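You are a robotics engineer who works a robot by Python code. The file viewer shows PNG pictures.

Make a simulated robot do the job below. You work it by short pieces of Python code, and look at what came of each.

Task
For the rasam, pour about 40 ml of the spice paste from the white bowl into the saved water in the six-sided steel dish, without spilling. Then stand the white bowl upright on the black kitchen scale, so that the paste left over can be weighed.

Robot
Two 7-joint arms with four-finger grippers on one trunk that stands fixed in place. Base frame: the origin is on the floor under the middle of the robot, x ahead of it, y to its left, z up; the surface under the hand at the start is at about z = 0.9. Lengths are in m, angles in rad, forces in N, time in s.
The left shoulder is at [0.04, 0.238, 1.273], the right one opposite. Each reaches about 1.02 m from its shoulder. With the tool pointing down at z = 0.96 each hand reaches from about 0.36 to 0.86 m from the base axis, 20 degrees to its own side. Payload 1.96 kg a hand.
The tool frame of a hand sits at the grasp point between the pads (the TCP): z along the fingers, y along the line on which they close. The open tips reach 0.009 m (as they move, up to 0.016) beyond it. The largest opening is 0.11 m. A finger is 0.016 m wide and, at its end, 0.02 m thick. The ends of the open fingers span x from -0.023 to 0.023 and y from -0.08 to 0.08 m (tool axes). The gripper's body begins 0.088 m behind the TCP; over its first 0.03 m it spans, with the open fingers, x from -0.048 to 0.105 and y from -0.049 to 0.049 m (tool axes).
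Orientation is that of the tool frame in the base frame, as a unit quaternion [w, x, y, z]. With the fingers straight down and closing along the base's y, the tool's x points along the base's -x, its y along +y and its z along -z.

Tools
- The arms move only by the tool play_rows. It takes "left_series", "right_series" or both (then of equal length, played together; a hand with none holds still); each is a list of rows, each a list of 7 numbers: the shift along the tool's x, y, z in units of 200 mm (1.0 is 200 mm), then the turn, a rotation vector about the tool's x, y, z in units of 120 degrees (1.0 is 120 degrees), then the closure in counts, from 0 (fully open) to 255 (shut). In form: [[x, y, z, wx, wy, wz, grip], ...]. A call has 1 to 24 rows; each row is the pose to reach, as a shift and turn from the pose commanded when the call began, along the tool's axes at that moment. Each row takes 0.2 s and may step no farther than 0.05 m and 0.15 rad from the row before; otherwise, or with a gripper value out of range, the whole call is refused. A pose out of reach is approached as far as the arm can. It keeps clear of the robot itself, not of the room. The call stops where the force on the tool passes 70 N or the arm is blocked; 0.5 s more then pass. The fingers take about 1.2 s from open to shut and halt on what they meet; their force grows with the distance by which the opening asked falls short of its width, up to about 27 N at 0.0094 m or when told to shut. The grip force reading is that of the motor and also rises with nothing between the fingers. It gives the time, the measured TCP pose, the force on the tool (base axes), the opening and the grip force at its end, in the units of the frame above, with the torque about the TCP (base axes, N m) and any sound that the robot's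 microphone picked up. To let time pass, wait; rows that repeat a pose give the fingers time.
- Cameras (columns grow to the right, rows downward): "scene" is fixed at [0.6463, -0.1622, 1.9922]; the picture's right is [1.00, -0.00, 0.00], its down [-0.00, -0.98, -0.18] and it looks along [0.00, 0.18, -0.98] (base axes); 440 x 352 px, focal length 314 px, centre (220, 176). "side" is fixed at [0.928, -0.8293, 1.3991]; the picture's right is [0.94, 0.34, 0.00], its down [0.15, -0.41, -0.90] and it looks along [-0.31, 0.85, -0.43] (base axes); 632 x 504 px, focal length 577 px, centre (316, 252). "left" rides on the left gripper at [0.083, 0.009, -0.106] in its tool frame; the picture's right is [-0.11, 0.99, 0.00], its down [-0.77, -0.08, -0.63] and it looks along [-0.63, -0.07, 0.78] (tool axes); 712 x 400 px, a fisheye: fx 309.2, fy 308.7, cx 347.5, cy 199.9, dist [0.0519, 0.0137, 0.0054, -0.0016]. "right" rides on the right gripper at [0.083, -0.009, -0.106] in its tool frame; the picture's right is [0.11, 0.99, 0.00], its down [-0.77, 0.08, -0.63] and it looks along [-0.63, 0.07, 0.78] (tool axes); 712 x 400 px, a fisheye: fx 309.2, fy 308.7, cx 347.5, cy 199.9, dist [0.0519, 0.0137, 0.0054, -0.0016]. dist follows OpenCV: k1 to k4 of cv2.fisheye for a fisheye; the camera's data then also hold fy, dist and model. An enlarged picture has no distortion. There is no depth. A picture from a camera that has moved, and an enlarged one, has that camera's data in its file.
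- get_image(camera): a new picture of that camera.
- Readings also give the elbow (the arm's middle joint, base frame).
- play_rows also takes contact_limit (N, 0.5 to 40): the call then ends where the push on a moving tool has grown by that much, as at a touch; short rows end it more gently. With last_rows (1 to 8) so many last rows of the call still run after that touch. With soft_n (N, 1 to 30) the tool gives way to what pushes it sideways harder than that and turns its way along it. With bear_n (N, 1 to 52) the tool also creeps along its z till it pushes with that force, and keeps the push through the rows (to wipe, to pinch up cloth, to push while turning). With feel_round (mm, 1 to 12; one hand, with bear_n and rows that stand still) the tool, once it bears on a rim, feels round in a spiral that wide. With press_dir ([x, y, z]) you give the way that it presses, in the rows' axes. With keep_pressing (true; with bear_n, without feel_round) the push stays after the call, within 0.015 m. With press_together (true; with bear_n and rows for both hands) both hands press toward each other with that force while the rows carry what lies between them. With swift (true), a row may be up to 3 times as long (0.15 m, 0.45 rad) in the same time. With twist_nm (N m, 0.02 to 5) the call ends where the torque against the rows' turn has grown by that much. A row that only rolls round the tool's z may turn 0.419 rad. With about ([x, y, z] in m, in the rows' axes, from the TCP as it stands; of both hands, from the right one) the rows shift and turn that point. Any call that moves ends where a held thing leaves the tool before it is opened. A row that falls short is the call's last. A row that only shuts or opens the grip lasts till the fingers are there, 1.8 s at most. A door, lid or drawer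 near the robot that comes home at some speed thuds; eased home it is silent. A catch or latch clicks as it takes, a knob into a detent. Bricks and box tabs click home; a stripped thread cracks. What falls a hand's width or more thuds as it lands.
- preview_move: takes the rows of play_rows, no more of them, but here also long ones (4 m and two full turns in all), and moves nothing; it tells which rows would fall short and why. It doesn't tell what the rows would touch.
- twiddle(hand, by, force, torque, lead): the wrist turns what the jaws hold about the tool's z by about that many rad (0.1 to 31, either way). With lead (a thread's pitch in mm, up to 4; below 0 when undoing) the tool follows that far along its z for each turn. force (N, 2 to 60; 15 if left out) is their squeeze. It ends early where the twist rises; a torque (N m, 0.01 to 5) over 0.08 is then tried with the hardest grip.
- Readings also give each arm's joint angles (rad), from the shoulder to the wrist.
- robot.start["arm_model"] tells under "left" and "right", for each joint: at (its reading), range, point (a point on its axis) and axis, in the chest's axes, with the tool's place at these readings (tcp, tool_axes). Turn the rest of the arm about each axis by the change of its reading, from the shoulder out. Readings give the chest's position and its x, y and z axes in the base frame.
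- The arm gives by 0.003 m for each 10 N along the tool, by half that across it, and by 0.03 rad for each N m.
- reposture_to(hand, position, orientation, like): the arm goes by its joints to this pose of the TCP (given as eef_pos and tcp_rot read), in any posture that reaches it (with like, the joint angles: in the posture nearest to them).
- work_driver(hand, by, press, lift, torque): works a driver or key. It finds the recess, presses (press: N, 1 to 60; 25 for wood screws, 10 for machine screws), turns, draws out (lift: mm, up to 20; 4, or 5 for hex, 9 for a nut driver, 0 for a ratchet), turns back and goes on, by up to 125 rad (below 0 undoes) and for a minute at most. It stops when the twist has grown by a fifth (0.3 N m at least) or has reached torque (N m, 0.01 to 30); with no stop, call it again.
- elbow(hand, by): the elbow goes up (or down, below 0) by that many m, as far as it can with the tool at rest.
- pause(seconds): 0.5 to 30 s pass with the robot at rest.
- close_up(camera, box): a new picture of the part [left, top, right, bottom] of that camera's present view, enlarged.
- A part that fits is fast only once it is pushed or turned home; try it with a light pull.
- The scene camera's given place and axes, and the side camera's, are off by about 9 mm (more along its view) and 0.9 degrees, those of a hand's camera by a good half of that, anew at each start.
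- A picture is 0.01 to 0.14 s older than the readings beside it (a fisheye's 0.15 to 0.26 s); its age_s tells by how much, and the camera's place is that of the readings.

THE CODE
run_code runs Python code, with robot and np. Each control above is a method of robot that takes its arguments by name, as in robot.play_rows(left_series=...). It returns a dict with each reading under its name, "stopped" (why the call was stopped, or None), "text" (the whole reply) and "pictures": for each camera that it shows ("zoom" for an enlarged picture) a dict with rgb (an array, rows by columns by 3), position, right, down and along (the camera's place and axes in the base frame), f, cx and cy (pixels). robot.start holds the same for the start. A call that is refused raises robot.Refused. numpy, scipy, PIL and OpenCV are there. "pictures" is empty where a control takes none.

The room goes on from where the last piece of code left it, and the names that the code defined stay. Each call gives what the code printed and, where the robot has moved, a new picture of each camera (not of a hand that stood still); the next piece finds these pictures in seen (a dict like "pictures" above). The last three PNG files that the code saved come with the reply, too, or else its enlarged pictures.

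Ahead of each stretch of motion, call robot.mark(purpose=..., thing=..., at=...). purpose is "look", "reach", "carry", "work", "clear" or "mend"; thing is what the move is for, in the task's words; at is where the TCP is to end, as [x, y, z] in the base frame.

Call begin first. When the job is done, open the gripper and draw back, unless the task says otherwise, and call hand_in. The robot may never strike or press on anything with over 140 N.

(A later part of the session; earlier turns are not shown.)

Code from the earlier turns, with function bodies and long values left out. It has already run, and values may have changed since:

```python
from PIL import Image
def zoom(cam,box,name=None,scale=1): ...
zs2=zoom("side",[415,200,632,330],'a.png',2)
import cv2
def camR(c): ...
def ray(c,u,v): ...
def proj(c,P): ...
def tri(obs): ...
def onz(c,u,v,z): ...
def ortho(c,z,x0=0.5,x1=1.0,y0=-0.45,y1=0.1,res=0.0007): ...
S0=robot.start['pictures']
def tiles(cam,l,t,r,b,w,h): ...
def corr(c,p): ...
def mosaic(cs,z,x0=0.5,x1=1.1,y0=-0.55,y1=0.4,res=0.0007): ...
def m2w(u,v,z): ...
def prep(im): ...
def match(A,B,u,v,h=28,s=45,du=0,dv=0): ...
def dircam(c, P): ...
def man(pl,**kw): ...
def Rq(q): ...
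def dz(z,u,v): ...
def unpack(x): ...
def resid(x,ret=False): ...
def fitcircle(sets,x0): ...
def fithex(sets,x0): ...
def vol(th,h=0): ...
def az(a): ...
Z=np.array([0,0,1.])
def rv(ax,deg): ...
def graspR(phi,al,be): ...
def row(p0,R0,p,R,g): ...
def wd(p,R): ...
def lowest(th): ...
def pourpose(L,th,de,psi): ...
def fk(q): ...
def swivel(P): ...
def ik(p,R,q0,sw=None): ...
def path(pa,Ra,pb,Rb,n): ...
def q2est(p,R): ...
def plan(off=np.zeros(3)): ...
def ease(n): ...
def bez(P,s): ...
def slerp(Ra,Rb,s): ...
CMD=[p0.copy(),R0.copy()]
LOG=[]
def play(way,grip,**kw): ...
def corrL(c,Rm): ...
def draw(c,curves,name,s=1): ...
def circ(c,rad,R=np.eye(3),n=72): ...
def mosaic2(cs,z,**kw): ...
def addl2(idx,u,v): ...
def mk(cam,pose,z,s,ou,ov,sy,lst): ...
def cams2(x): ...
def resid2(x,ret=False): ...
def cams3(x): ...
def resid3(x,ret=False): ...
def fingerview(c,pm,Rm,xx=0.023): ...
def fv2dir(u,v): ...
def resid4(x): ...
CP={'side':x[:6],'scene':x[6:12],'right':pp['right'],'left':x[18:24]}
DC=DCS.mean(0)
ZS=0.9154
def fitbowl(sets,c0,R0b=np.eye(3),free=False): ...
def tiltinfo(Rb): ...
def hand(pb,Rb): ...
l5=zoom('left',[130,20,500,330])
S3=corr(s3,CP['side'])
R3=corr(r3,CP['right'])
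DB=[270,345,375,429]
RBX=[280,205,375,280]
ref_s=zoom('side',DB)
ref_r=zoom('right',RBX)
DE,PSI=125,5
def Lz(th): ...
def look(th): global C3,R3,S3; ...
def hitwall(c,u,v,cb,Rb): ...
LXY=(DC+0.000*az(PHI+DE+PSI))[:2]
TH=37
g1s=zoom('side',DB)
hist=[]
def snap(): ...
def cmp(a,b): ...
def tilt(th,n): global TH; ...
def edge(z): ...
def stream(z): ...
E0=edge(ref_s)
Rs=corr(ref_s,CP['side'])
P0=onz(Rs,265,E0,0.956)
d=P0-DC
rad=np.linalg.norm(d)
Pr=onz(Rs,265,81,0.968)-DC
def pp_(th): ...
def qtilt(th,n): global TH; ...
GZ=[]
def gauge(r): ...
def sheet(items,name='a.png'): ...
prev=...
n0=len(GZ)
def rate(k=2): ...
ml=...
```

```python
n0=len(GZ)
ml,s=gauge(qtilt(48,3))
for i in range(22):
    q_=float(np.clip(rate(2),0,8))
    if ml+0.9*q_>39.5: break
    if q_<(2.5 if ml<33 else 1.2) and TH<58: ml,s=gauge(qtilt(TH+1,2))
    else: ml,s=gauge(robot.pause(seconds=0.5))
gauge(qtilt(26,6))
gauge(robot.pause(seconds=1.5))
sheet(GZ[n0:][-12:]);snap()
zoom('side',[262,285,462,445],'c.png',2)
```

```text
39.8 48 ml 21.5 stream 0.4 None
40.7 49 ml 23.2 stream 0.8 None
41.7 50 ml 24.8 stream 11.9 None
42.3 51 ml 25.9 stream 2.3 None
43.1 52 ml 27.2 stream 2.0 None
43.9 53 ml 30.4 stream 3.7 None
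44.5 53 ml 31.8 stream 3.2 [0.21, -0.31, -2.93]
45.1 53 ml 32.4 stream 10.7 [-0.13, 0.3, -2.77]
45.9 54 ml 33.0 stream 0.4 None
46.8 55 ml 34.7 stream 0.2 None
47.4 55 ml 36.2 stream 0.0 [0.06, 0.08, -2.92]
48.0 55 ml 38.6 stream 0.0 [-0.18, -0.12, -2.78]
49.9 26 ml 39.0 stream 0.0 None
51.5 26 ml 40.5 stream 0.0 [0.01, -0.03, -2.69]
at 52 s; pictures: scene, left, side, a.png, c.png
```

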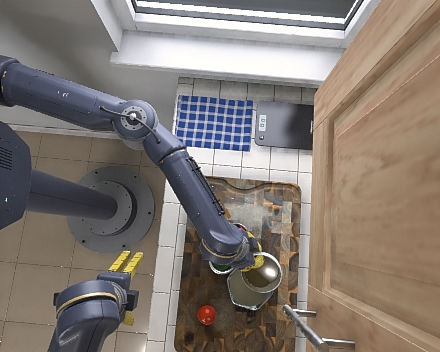

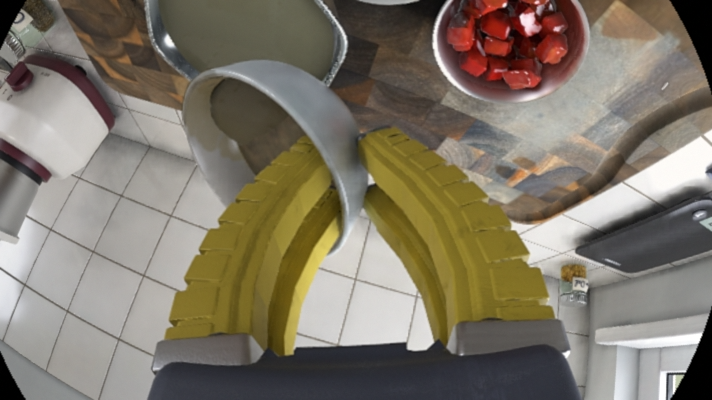

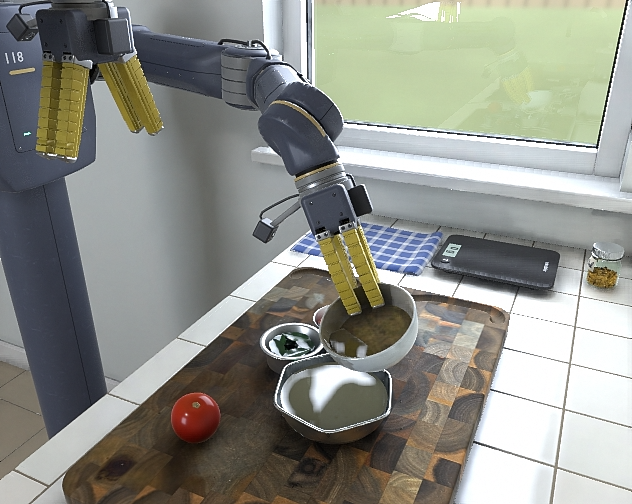

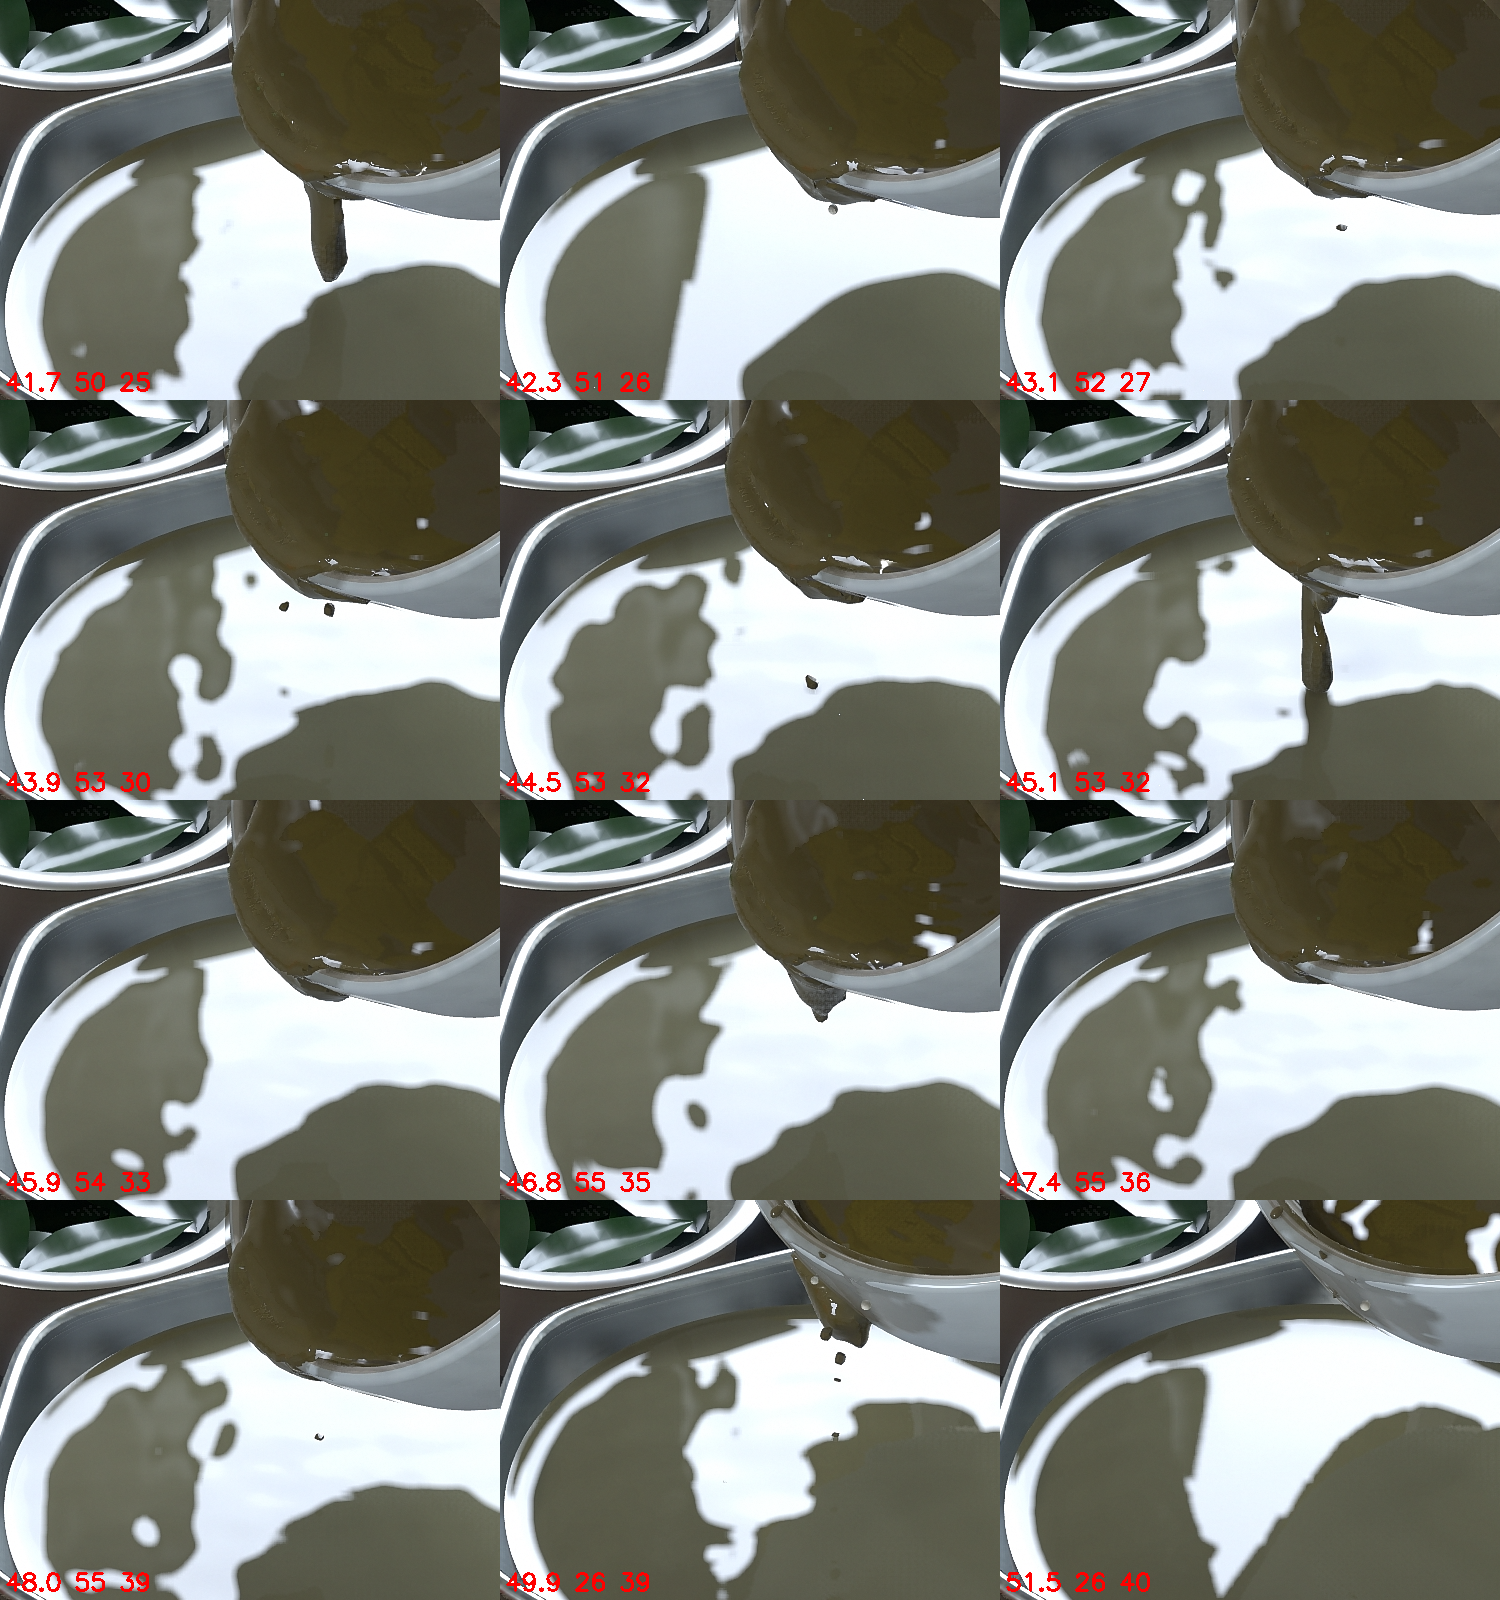

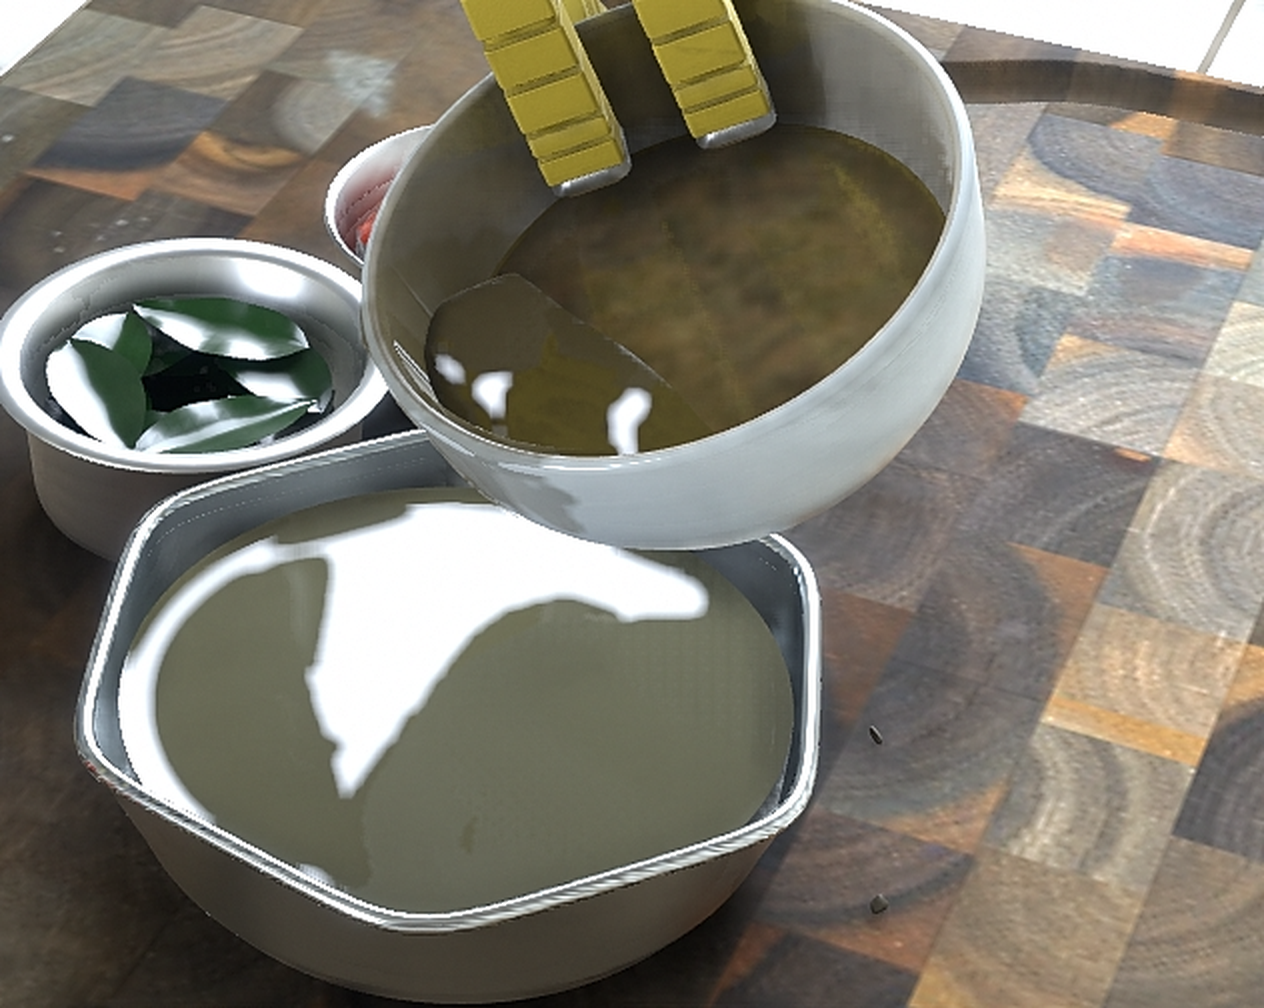

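```python
import time
time.sleep(2.5)
z=zoom('side',DB);print(edge(z),(130.5-edge(z))*3,(132.85-edge(z))*3)
zr_=zoom('right',RBX)
look(26)
l7=zoom('left',[130,20,500,330])
Image.fromarray(np.vstack([np.hstack([ref_r['rgb'],zr_['rgb']])[:560],np.hstack([l5['rgb'],l7['rgb']])[100:560]])).save('c.png')
```

```text
117.015380859375 40.453857421875 47.50385742187498
at 52 s; pictures: a.png, b.png, c.png
```

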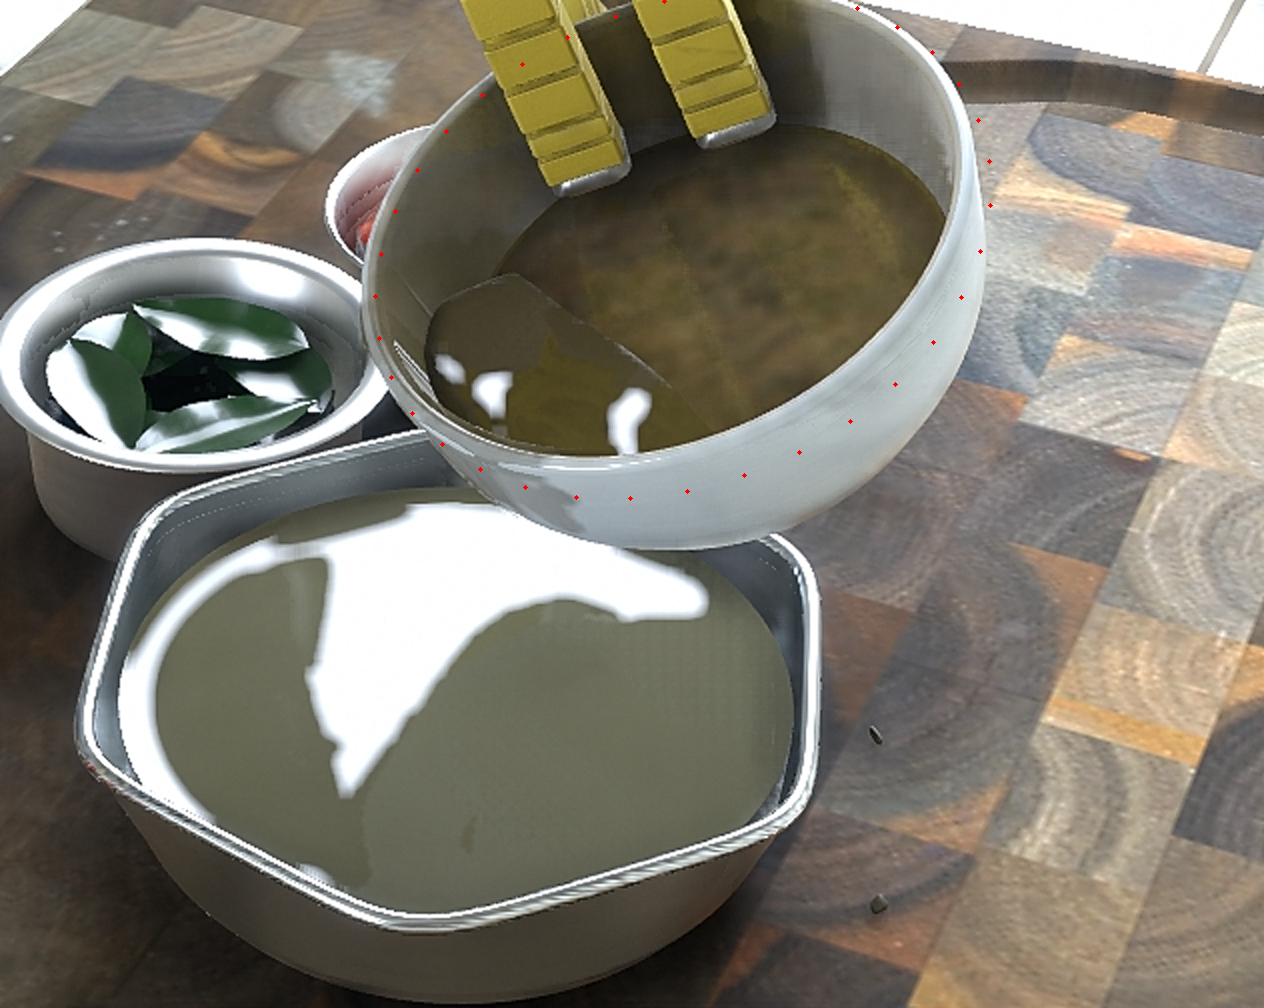

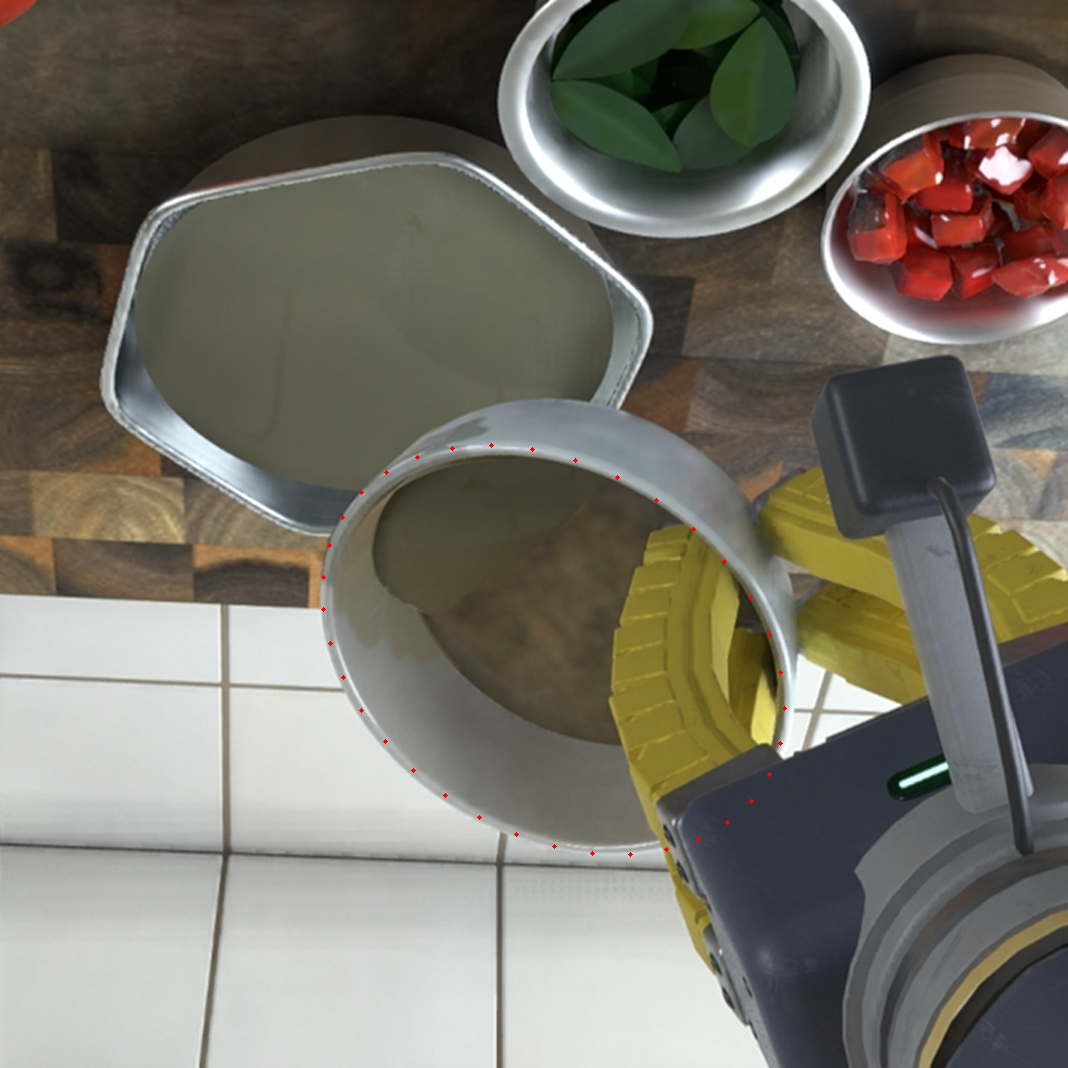

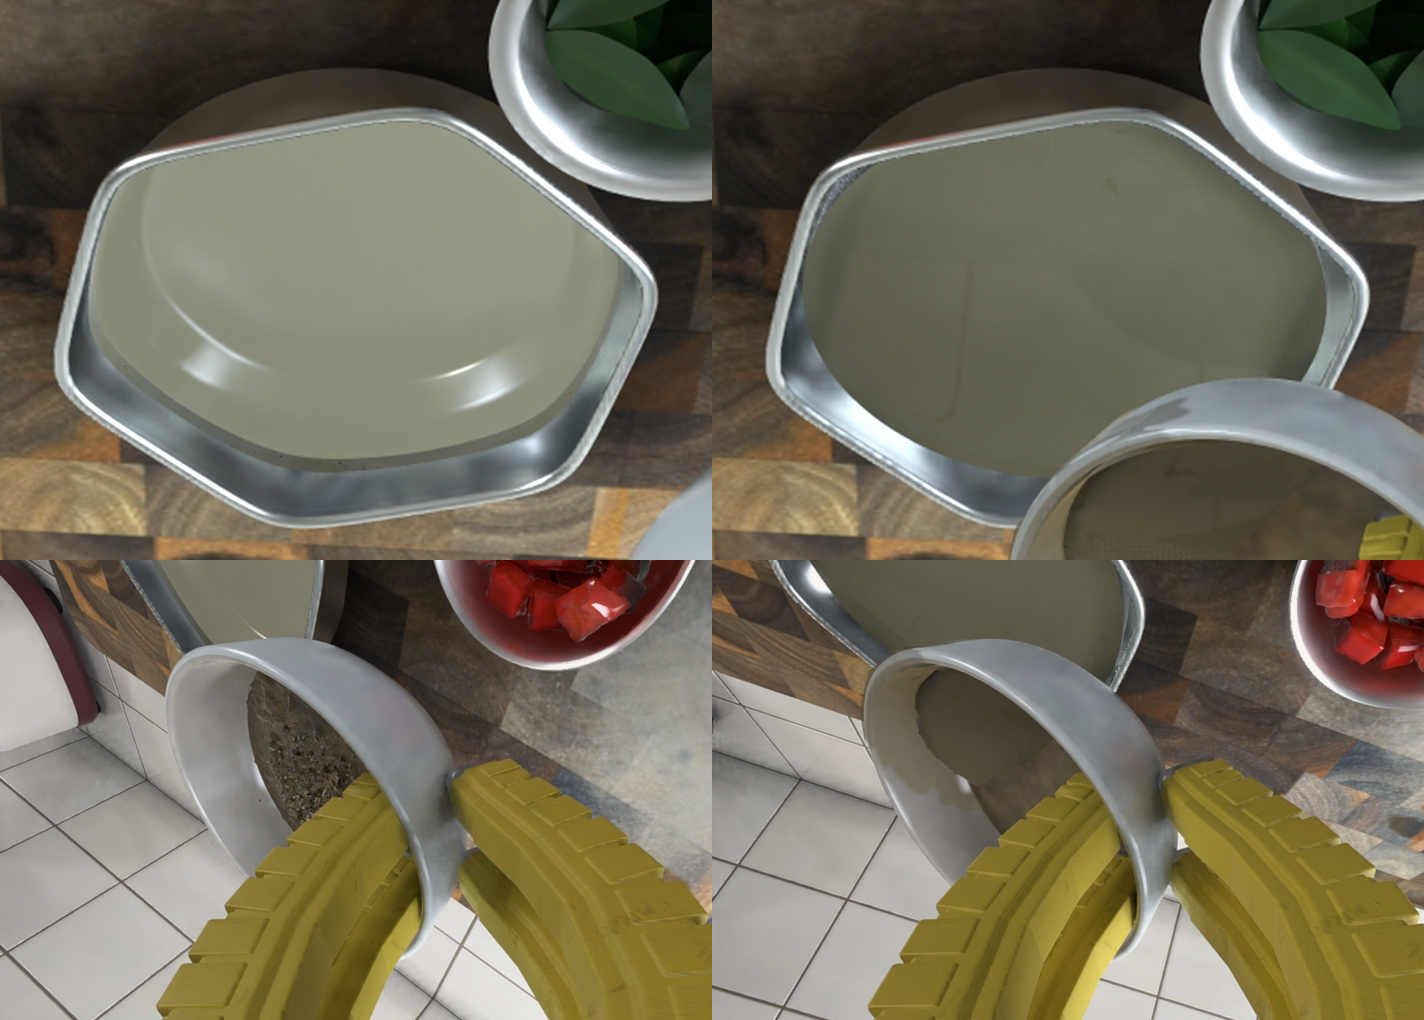

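```python
pb,R=pp_(26)
cb,Rb,e=fitbowl([(S3,2,0.0593,[(361,290),(375,220),(410,155),(485,78),(860,3),(930,52),(970,130)]),(S3,2,0.0557,[(381,330),(420,395),(490,440),(590,457),(700,440),(800,395),(880,330),(935,255),(955,170)]),
(R3,1.5,0.0593,[(321,595),(345,683),(410,765),(500,828),(600,850),(655,848)]),(R3,1.5,0.0557,[(380,492),(430,465),(500,455),(580,470),(660,507)])],pb,R,free=True)
print(pb.round(4),cb.round(4),tiltinfo(Rb),e)
ta,azp=tiltinfo(Rb);lipz=cb[2]-0.0557*np.sin(np.radians(ta));print('lipz',lipz)
for nm,S in(('front',[(S3,2,[(515,274),(470,288),(438,310),(428,345)]),(R3,1.5,[(435,615),(400,598),(378,570),(378,525)])]),('film',[(S3,2,[(520,237),(660,147),(800,126),(880,150),(940,210)]),(R3,1.5,[(470,685),(540,730),(610,744)])])):
    for c,s,pl in S:
        print(nm,[(round(float(P[2]-lipz),4),round(float(-Q[2]),4)) for P,Q in [hitwall(c,u/s,v/s,cb,Rb) for u,v in pl] if P is not None])
print('before',vol(np.radians(22),-0.0085),[(h,round(vol(np.radians(ta),h),1)) for h in(-0.010,-0.011,-0.012,-0.013,-0.014)])
Zs2=corr(zs2,CP['side']);cor=np.array([onz(Zs2,p[0]/2,p[1]/2,ZS) for p in[(215,320),(855,422),(810,640),(80,505),(177,475),(272,389),(233,459)]]);print(cor.round(3),cor[:4].mean(0))
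HB=[Rb.T@(CMD[0]-cb),Rb.T@CMD[1]];print(HB[0].round(4))
SC=np.array([0.915,0.2215,ZS+0.056])
for psi in(30,35,40,45,50,60):
    q=np.array(LOG[-1]['left_joint angles']);pa,Ra=CMD
    keys=[hand(np.array([0.81,-0.19,1.045]),rv(Z,8)),hand(SC+0.04*Z,rv(Z,psi)),hand(SC,rv(Z,psi))]
    for p,R in keys:
        for a,b in path(pa,Ra,p,R,6): q,e=ik(a,b,q)
        pa,Ra=p,R
    P=fk(q)[2];print(psi,q.round(2),P[3].round(3),P[5].round(3),round(wd(p,R),3),robot.preview_move(left_series=[row(*CMD,p,R,255) for p,R in keys])['text'])
Sd=corr(S0['side'],CP['side']);Sc=corr(S0['scene'],CP['scene'])
sc_=tri([(Sd,251,152),(Sc,110,59)]);print('sill',sc_,onz(Sd,440,181,sc_[0][2]),onz(Sd,630,208,sc_[0][2]))
print('frame',onz(Sd,268,148,sc_[0][2]),onz(Sd,284,139,sc_[0][2]),onz(Sd,440,158,sc_[0][2]))
```

```text
[ 0.7837 -0.2735  1.0402] [ 0.7801 -0.2723  1.042 ] (np.float64(24.4), 233) [-0.2 -0.3 -0.3 -0.3  0.7  0.4  0.1  0.5  0.1  0.  -0.2 -0.3 -0.4 -0.4
  0.2  0.2  0.4 -0.2 -0.7  0.2 -0.4 -0.4  0.8  0.4 -0.1 -0.6 -0.3]
lipz 1.0190206894102485
front [(-0.0131, 0.0325), (-0.0114, 0.0261), (-0.0101, 0.0205), (-0.0114, 0.0186)]
front [(-0.013, 0.0311), (-0.0111, 0.0241), (-0.0104, 0.0187), (-0.0122, 0.0166)]
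film [(-0.0076, 0.029), (0.0057, 0.0296), (0.015, 0.0287), (0.0173, 0.0284), (0.0159, 0.0283)]
film [(-0.001, 0.0267), (0.0078, 0.0265), (0.0128, 0.0277)]
before 103.12944862778073 [(-0.01, np.float64(77.7)), (-0.011, np.float64(71.3)), (-0.012, np.float64(65.2)), (-0.013, np.float64(59.3)), (-0.014, np.float64(53.6))]
[[0.808 0.315 0.915]
 [1.024 0.298 0.915]
 [1.009 0.131 0.915]
 [0.789 0.149 0.915]
 [0.815 0.181 0.915]
 [0.835 0.26  0.915]
 [0.83  0.2   0.915]] [0.90746136 0.22326379 0.9154    ]
[-0.0143  0.0506 -0.0128]
30 [ 1.3   0.41 -1.21  0.68 -1.96  1.24 -2.54] [0.446 0.387 1.174] [0.787 0.34  1.151] 0.764 every row is in reach
35 [ 1.29  0.44 -1.22  0.78 -2.02  1.2  -2.35] [0.44 0.4  1.17] [0.777 0.328 1.151] 0.753 every row is in reach
40 [ 1.28  0.46 -1.23  0.86 -2.1   1.18 -2.17] [0.436 0.407 1.167] [0.768 0.316 1.151] 0.743 every row is in reach
45 [ 1.28  0.47 -1.24  0.93 -2.18  1.17 -2.  ] [0.434 0.412 1.165] [0.761 0.303 1.151] 0.734 every row is in reach
50 [ 1.27  0.48 -1.25  0.98 -2.26  1.18 -1.84] [0.433 0.413 1.163] [0.754 0.289 1.151] 0.727 every row is in reach
60 [ 1.27  0.47 -1.28  1.05 -2.41  1.22 -1.56] [0.434 0.409 1.162] [0.745 0.26  1.151] 0.716 every row is in reach
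sill (array([0.2976, 0.4205, 1.0176]), array([0.0034, 0.0034])) [0.76970495 0.34455653 1.0176    ] [1.12485698 0.3006446  1.0176    ]
frame [0.31847054 0.46766102 1.0176    ] [0.32129089 0.56470564 1.0176    ] [0.7421348  0.51774706 1.0176    ]
at 52 s; pictures: scene, side
```

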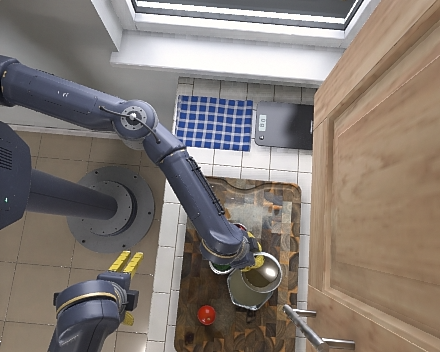

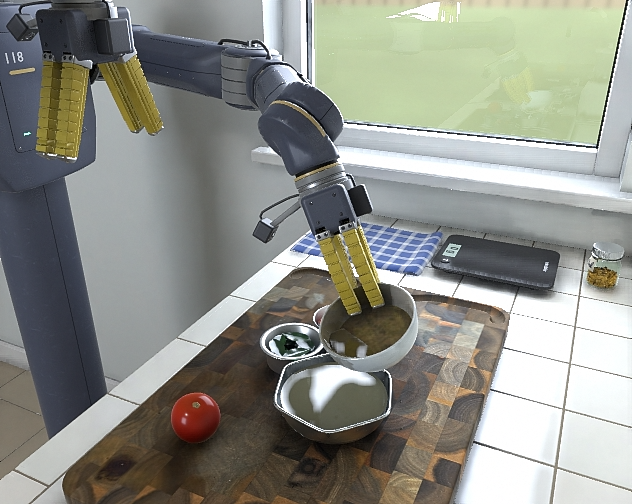

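```python
PS=55;n=23
HOV=SC+0.014*Z
yaw0=PSI;Rt=Rb@rv(Z,yaw0).T
way=[];lev=np.r_[ease(9),np.ones(n-9)]
for s,u in zip(ease(n),lev):
    p=bez([cb,cb+[0.04,0.12,0.025],HOV+[-0.03,-0.09,0.065],HOV],s)
    R=slerp(Rt,np.eye(3),u)@rv(Z,yaw0+(PS-yaw0)*s);way.append(hand(p,R))
    low=min((circ(p-0.056*R[:,2],0.028,R,24))[:,2])
    if p[1]<-0.1: assert low>0.976,(p,low)
t=robot.preview_move(left_series=[row(*CMD,p,R,255) for p,R in way+[hand(SC-0.005*Z,rv(Z,PS))]])['text'];print(t)
assert t.startswith('every')
robot.mark(purpose="carry",thing="white bowl onto the black kitchen scale",at=[float(a) for a in hand(SC,rv(Z,PS))[0].round(3)])
r=play(way,255)
def look2(pb):
    global S3,C3,L8
    S3=corr(zoom('side',[420,180,580,308]),CP['side']);C3=corr(zoom('scene',[235,85,335,165]),CP['scene'])
    L8=corrL(zoom('left',[130,20,500,330]),Rq(LOG[-1]['left_tcp_rot']))
    cur=[(circ(pb,0.0593,np.eye(3),36),(255,0,0))]
    draw(S3,cur,'a.png',2);draw(C3,cur,'b.png',2.5);draw(L8,[],'c.png',1.5)
look2(HOV)
z=zoom('side',DB);print(edge(z),(130.5-edge(z))*3,(132.85-edge(z))*3)
```

```text
every row is in reach
time: 56.8
left_eef_pos: [0.8659, 0.2392, 0.9729]
left_tcp_rot: [0.169, -0.555, 0.784, -0.221]
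left_ft_force: [-0.1, 0.1, -2.6]
left_wrist_torque: [0.05, 0.08, -0.04]
left_grip_width: 0.0033
left_finger_force: 25.4
left_joint angles: [1.295, 0.482, -1.276, 1.028, -2.327, 1.215, -1.702]
left_elbow: [0.4341, 0.4149, 1.1704]
right_eef_pos: [0.4509, -0.2756, 1.2329]
right_tcp_rot: [0.0, 0.061, 0.998, 0.001]
right_ft_force: [-0.5, -0.4, 0.4]
right_wrist_torque: [0.0, 0.01, -0.03]
right_grip_width: 0.1099
right_finger_force: 0.1
right_joint angles: [1.939, 0.948, -1.491, 2.112, -1.972, 2.222, -2.595]
right_elbow: [0.3063, -0.5761, 1.3768]
left joints allow a turn about the tool's z of: [1.396, -4.887]
chest position: [0.0003, -0.0007, 1.2733]
chest axes: [[1.0, 0.0, -0.0001], [0.0, 1.0, 0.0], [0.0001, 0.0, 1.0]]
err mm [0.6 0.4 0.3] deg [ 0.05 -0.03 -0.24]
117.75340270996094 38.23979187011719 45.28979187011717
at 57 s; pictures: scene, left, side, a.png, b.png, c.png
```

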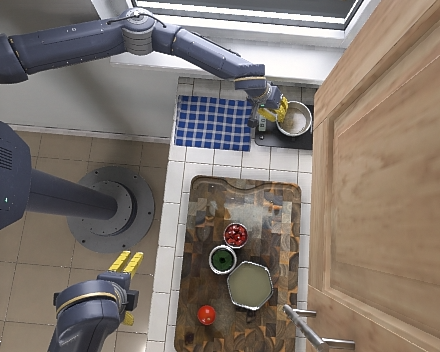

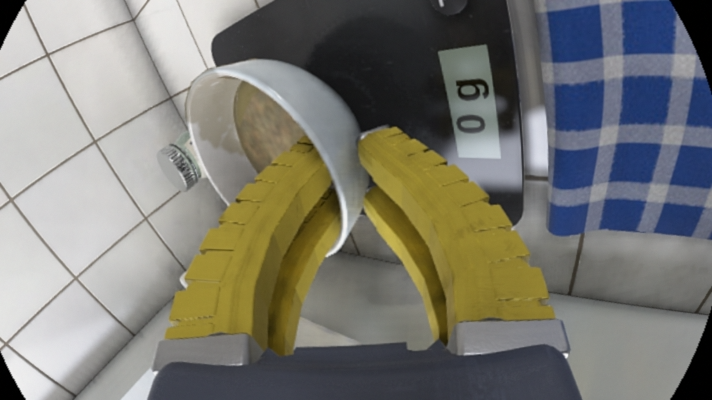

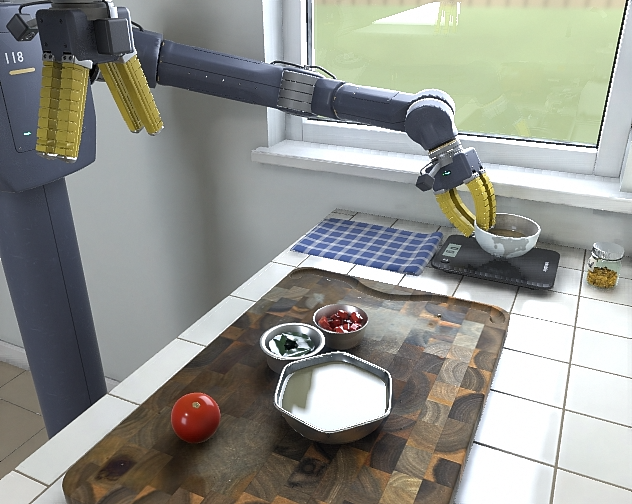

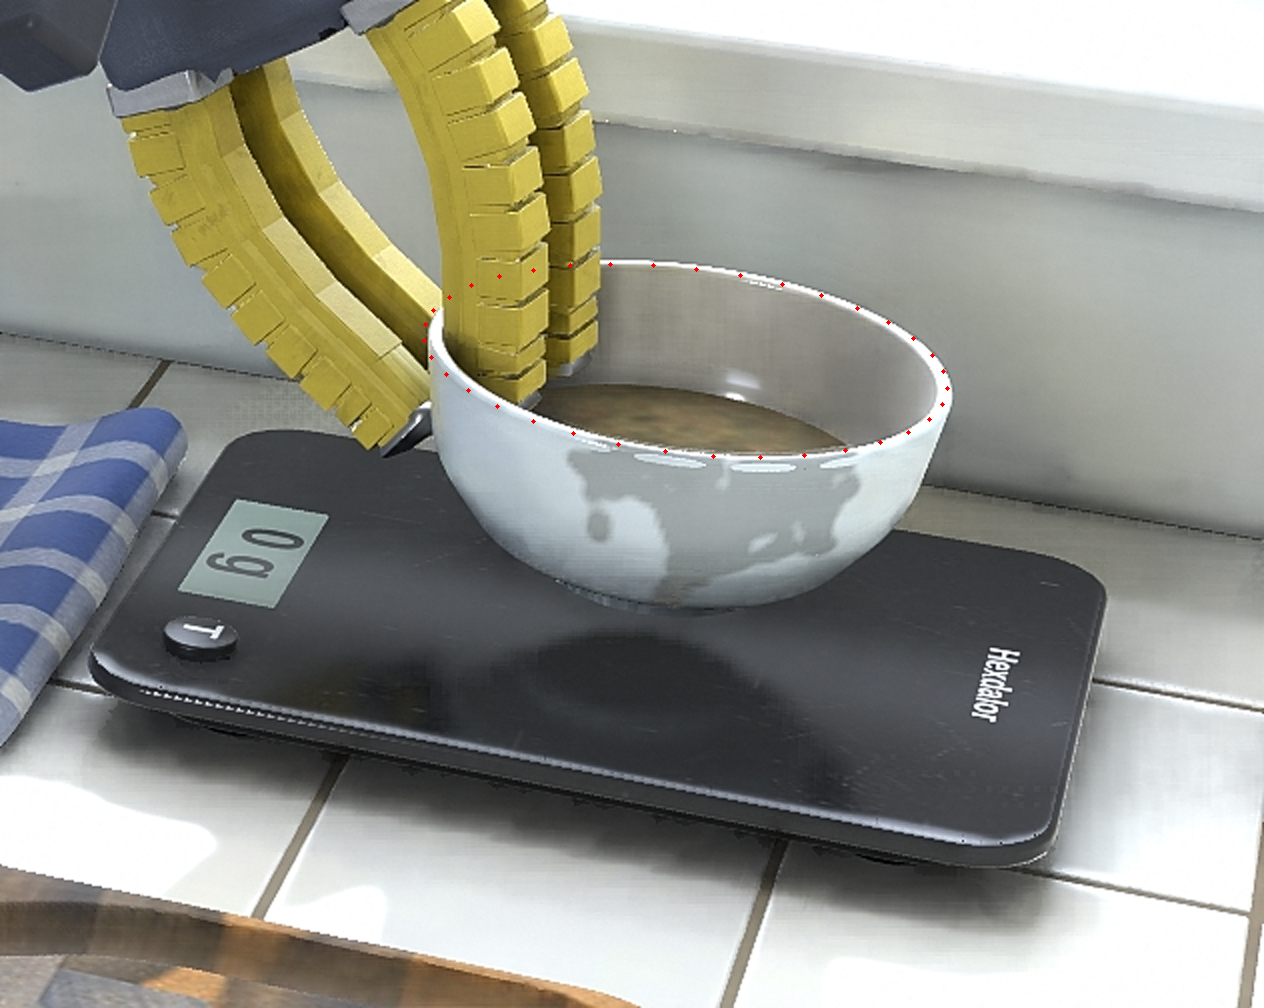

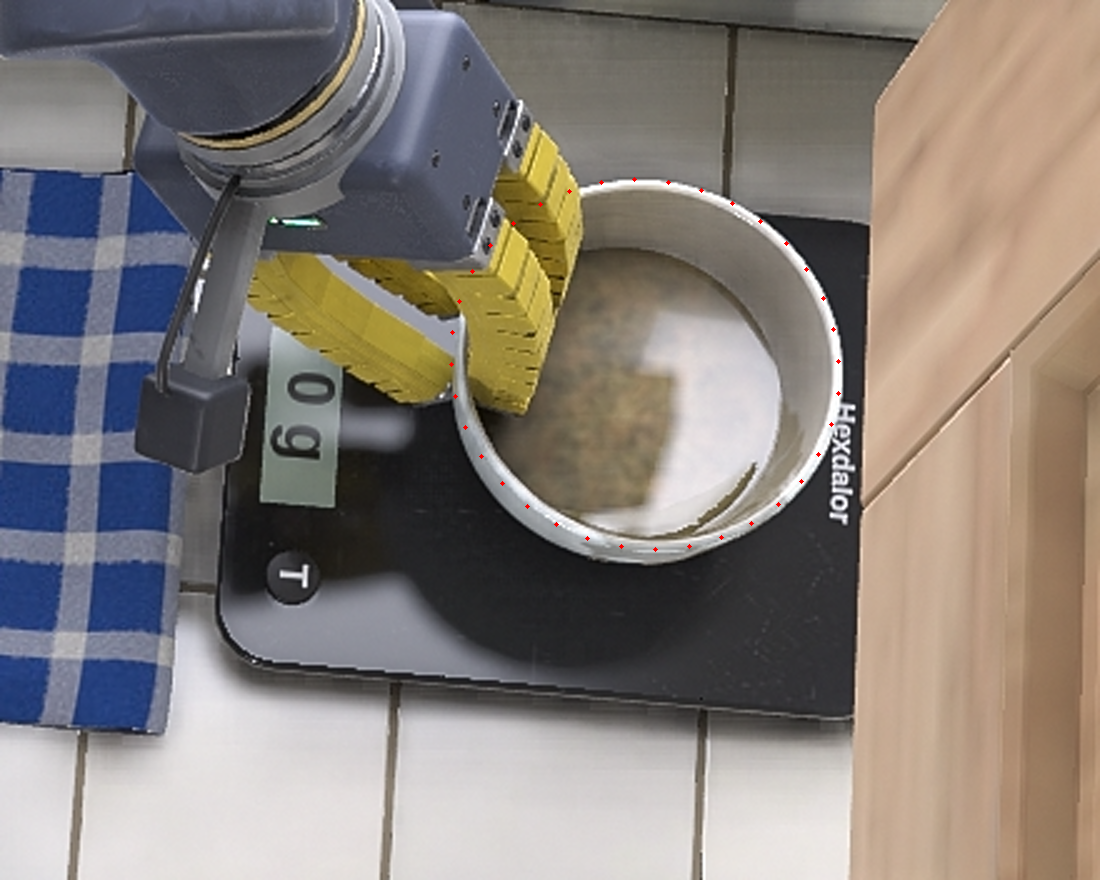

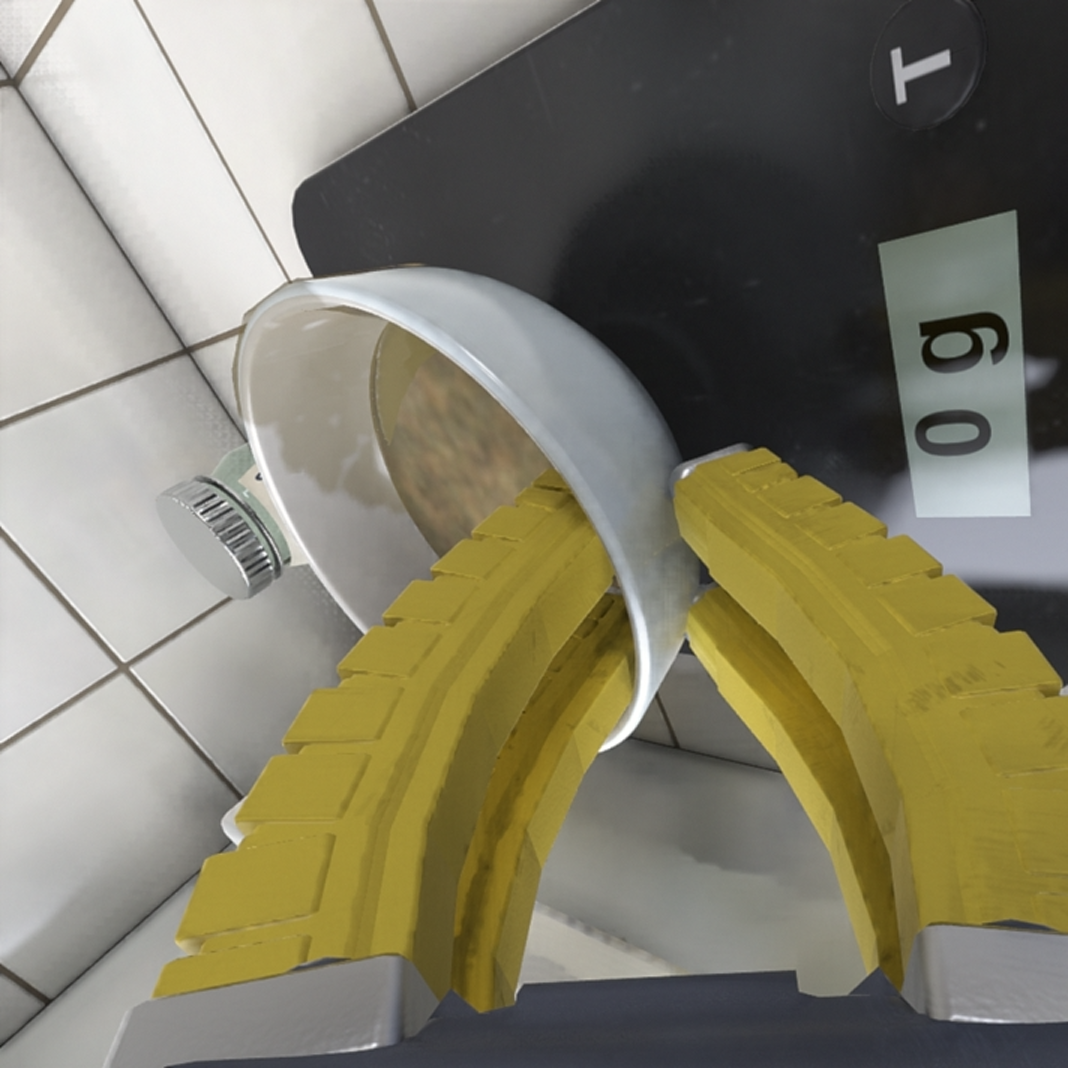

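```python
robot.mark(purpose="carry",thing="white bowl onto the black kitchen scale",at=[float(a) for a in hand(SC,rv(Z,PS))[0].round(3)])
dz_=[0.003,0.007,0.010,0.0115,0.0125,0.0135,0.0145,0.0155,0.0165]
r=play([hand(HOV-d*Z,rv(Z,PS)) for d in dz_],255,contact_limit=2.5)
look2(SC)
```

```text
time: 59.2
left_eef_pos: [0.8662, 0.2415, 0.958]
left_tcp_rot: [0.169, -0.555, 0.784, -0.221]
left_ft_force: [-0.6, -0.1, 0.3]
left_wrist_torque: [0.06, 0.15, 0.02]
left_grip_width: 0.0033
left_finger_force: 25.0
left_joint angles: [1.274, 0.476, -1.274, 1.012, -2.325, 1.187, -1.7]
left_elbow: [0.4332, 0.4133, 1.164]
right_eef_pos: [0.4509, -0.2756, 1.2329]
right_tcp_rot: [0.0, 0.061, 0.998, 0.001]
right_ft_force: [-0.5, 0.6, -0.1]
right_wrist_torque: [0.02, -0.02, -0.01]
right_grip_width: 0.1099
right_finger_force: 0.1
right_joint angles: [1.939, 0.948, -1.491, 2.112, -1.972, 2.222, -2.595]
right_elbow: [0.3063, -0.5761, 1.3768]
left joints allow a turn about the tool's z of: [1.396, -4.887]
chest position: [0.0002, -0.0007, 1.2733]
chest axes: [[1.0, 0.0, 0.0], [0.0, 1.0, 0.0], [0.0, 0.0, 1.0]]
err mm [0.9 2.7 1.9] deg [ 0.05 -0.03 -0.24]
at 59 s; pictures: scene, left, side, a.png, b.png, c.png
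```

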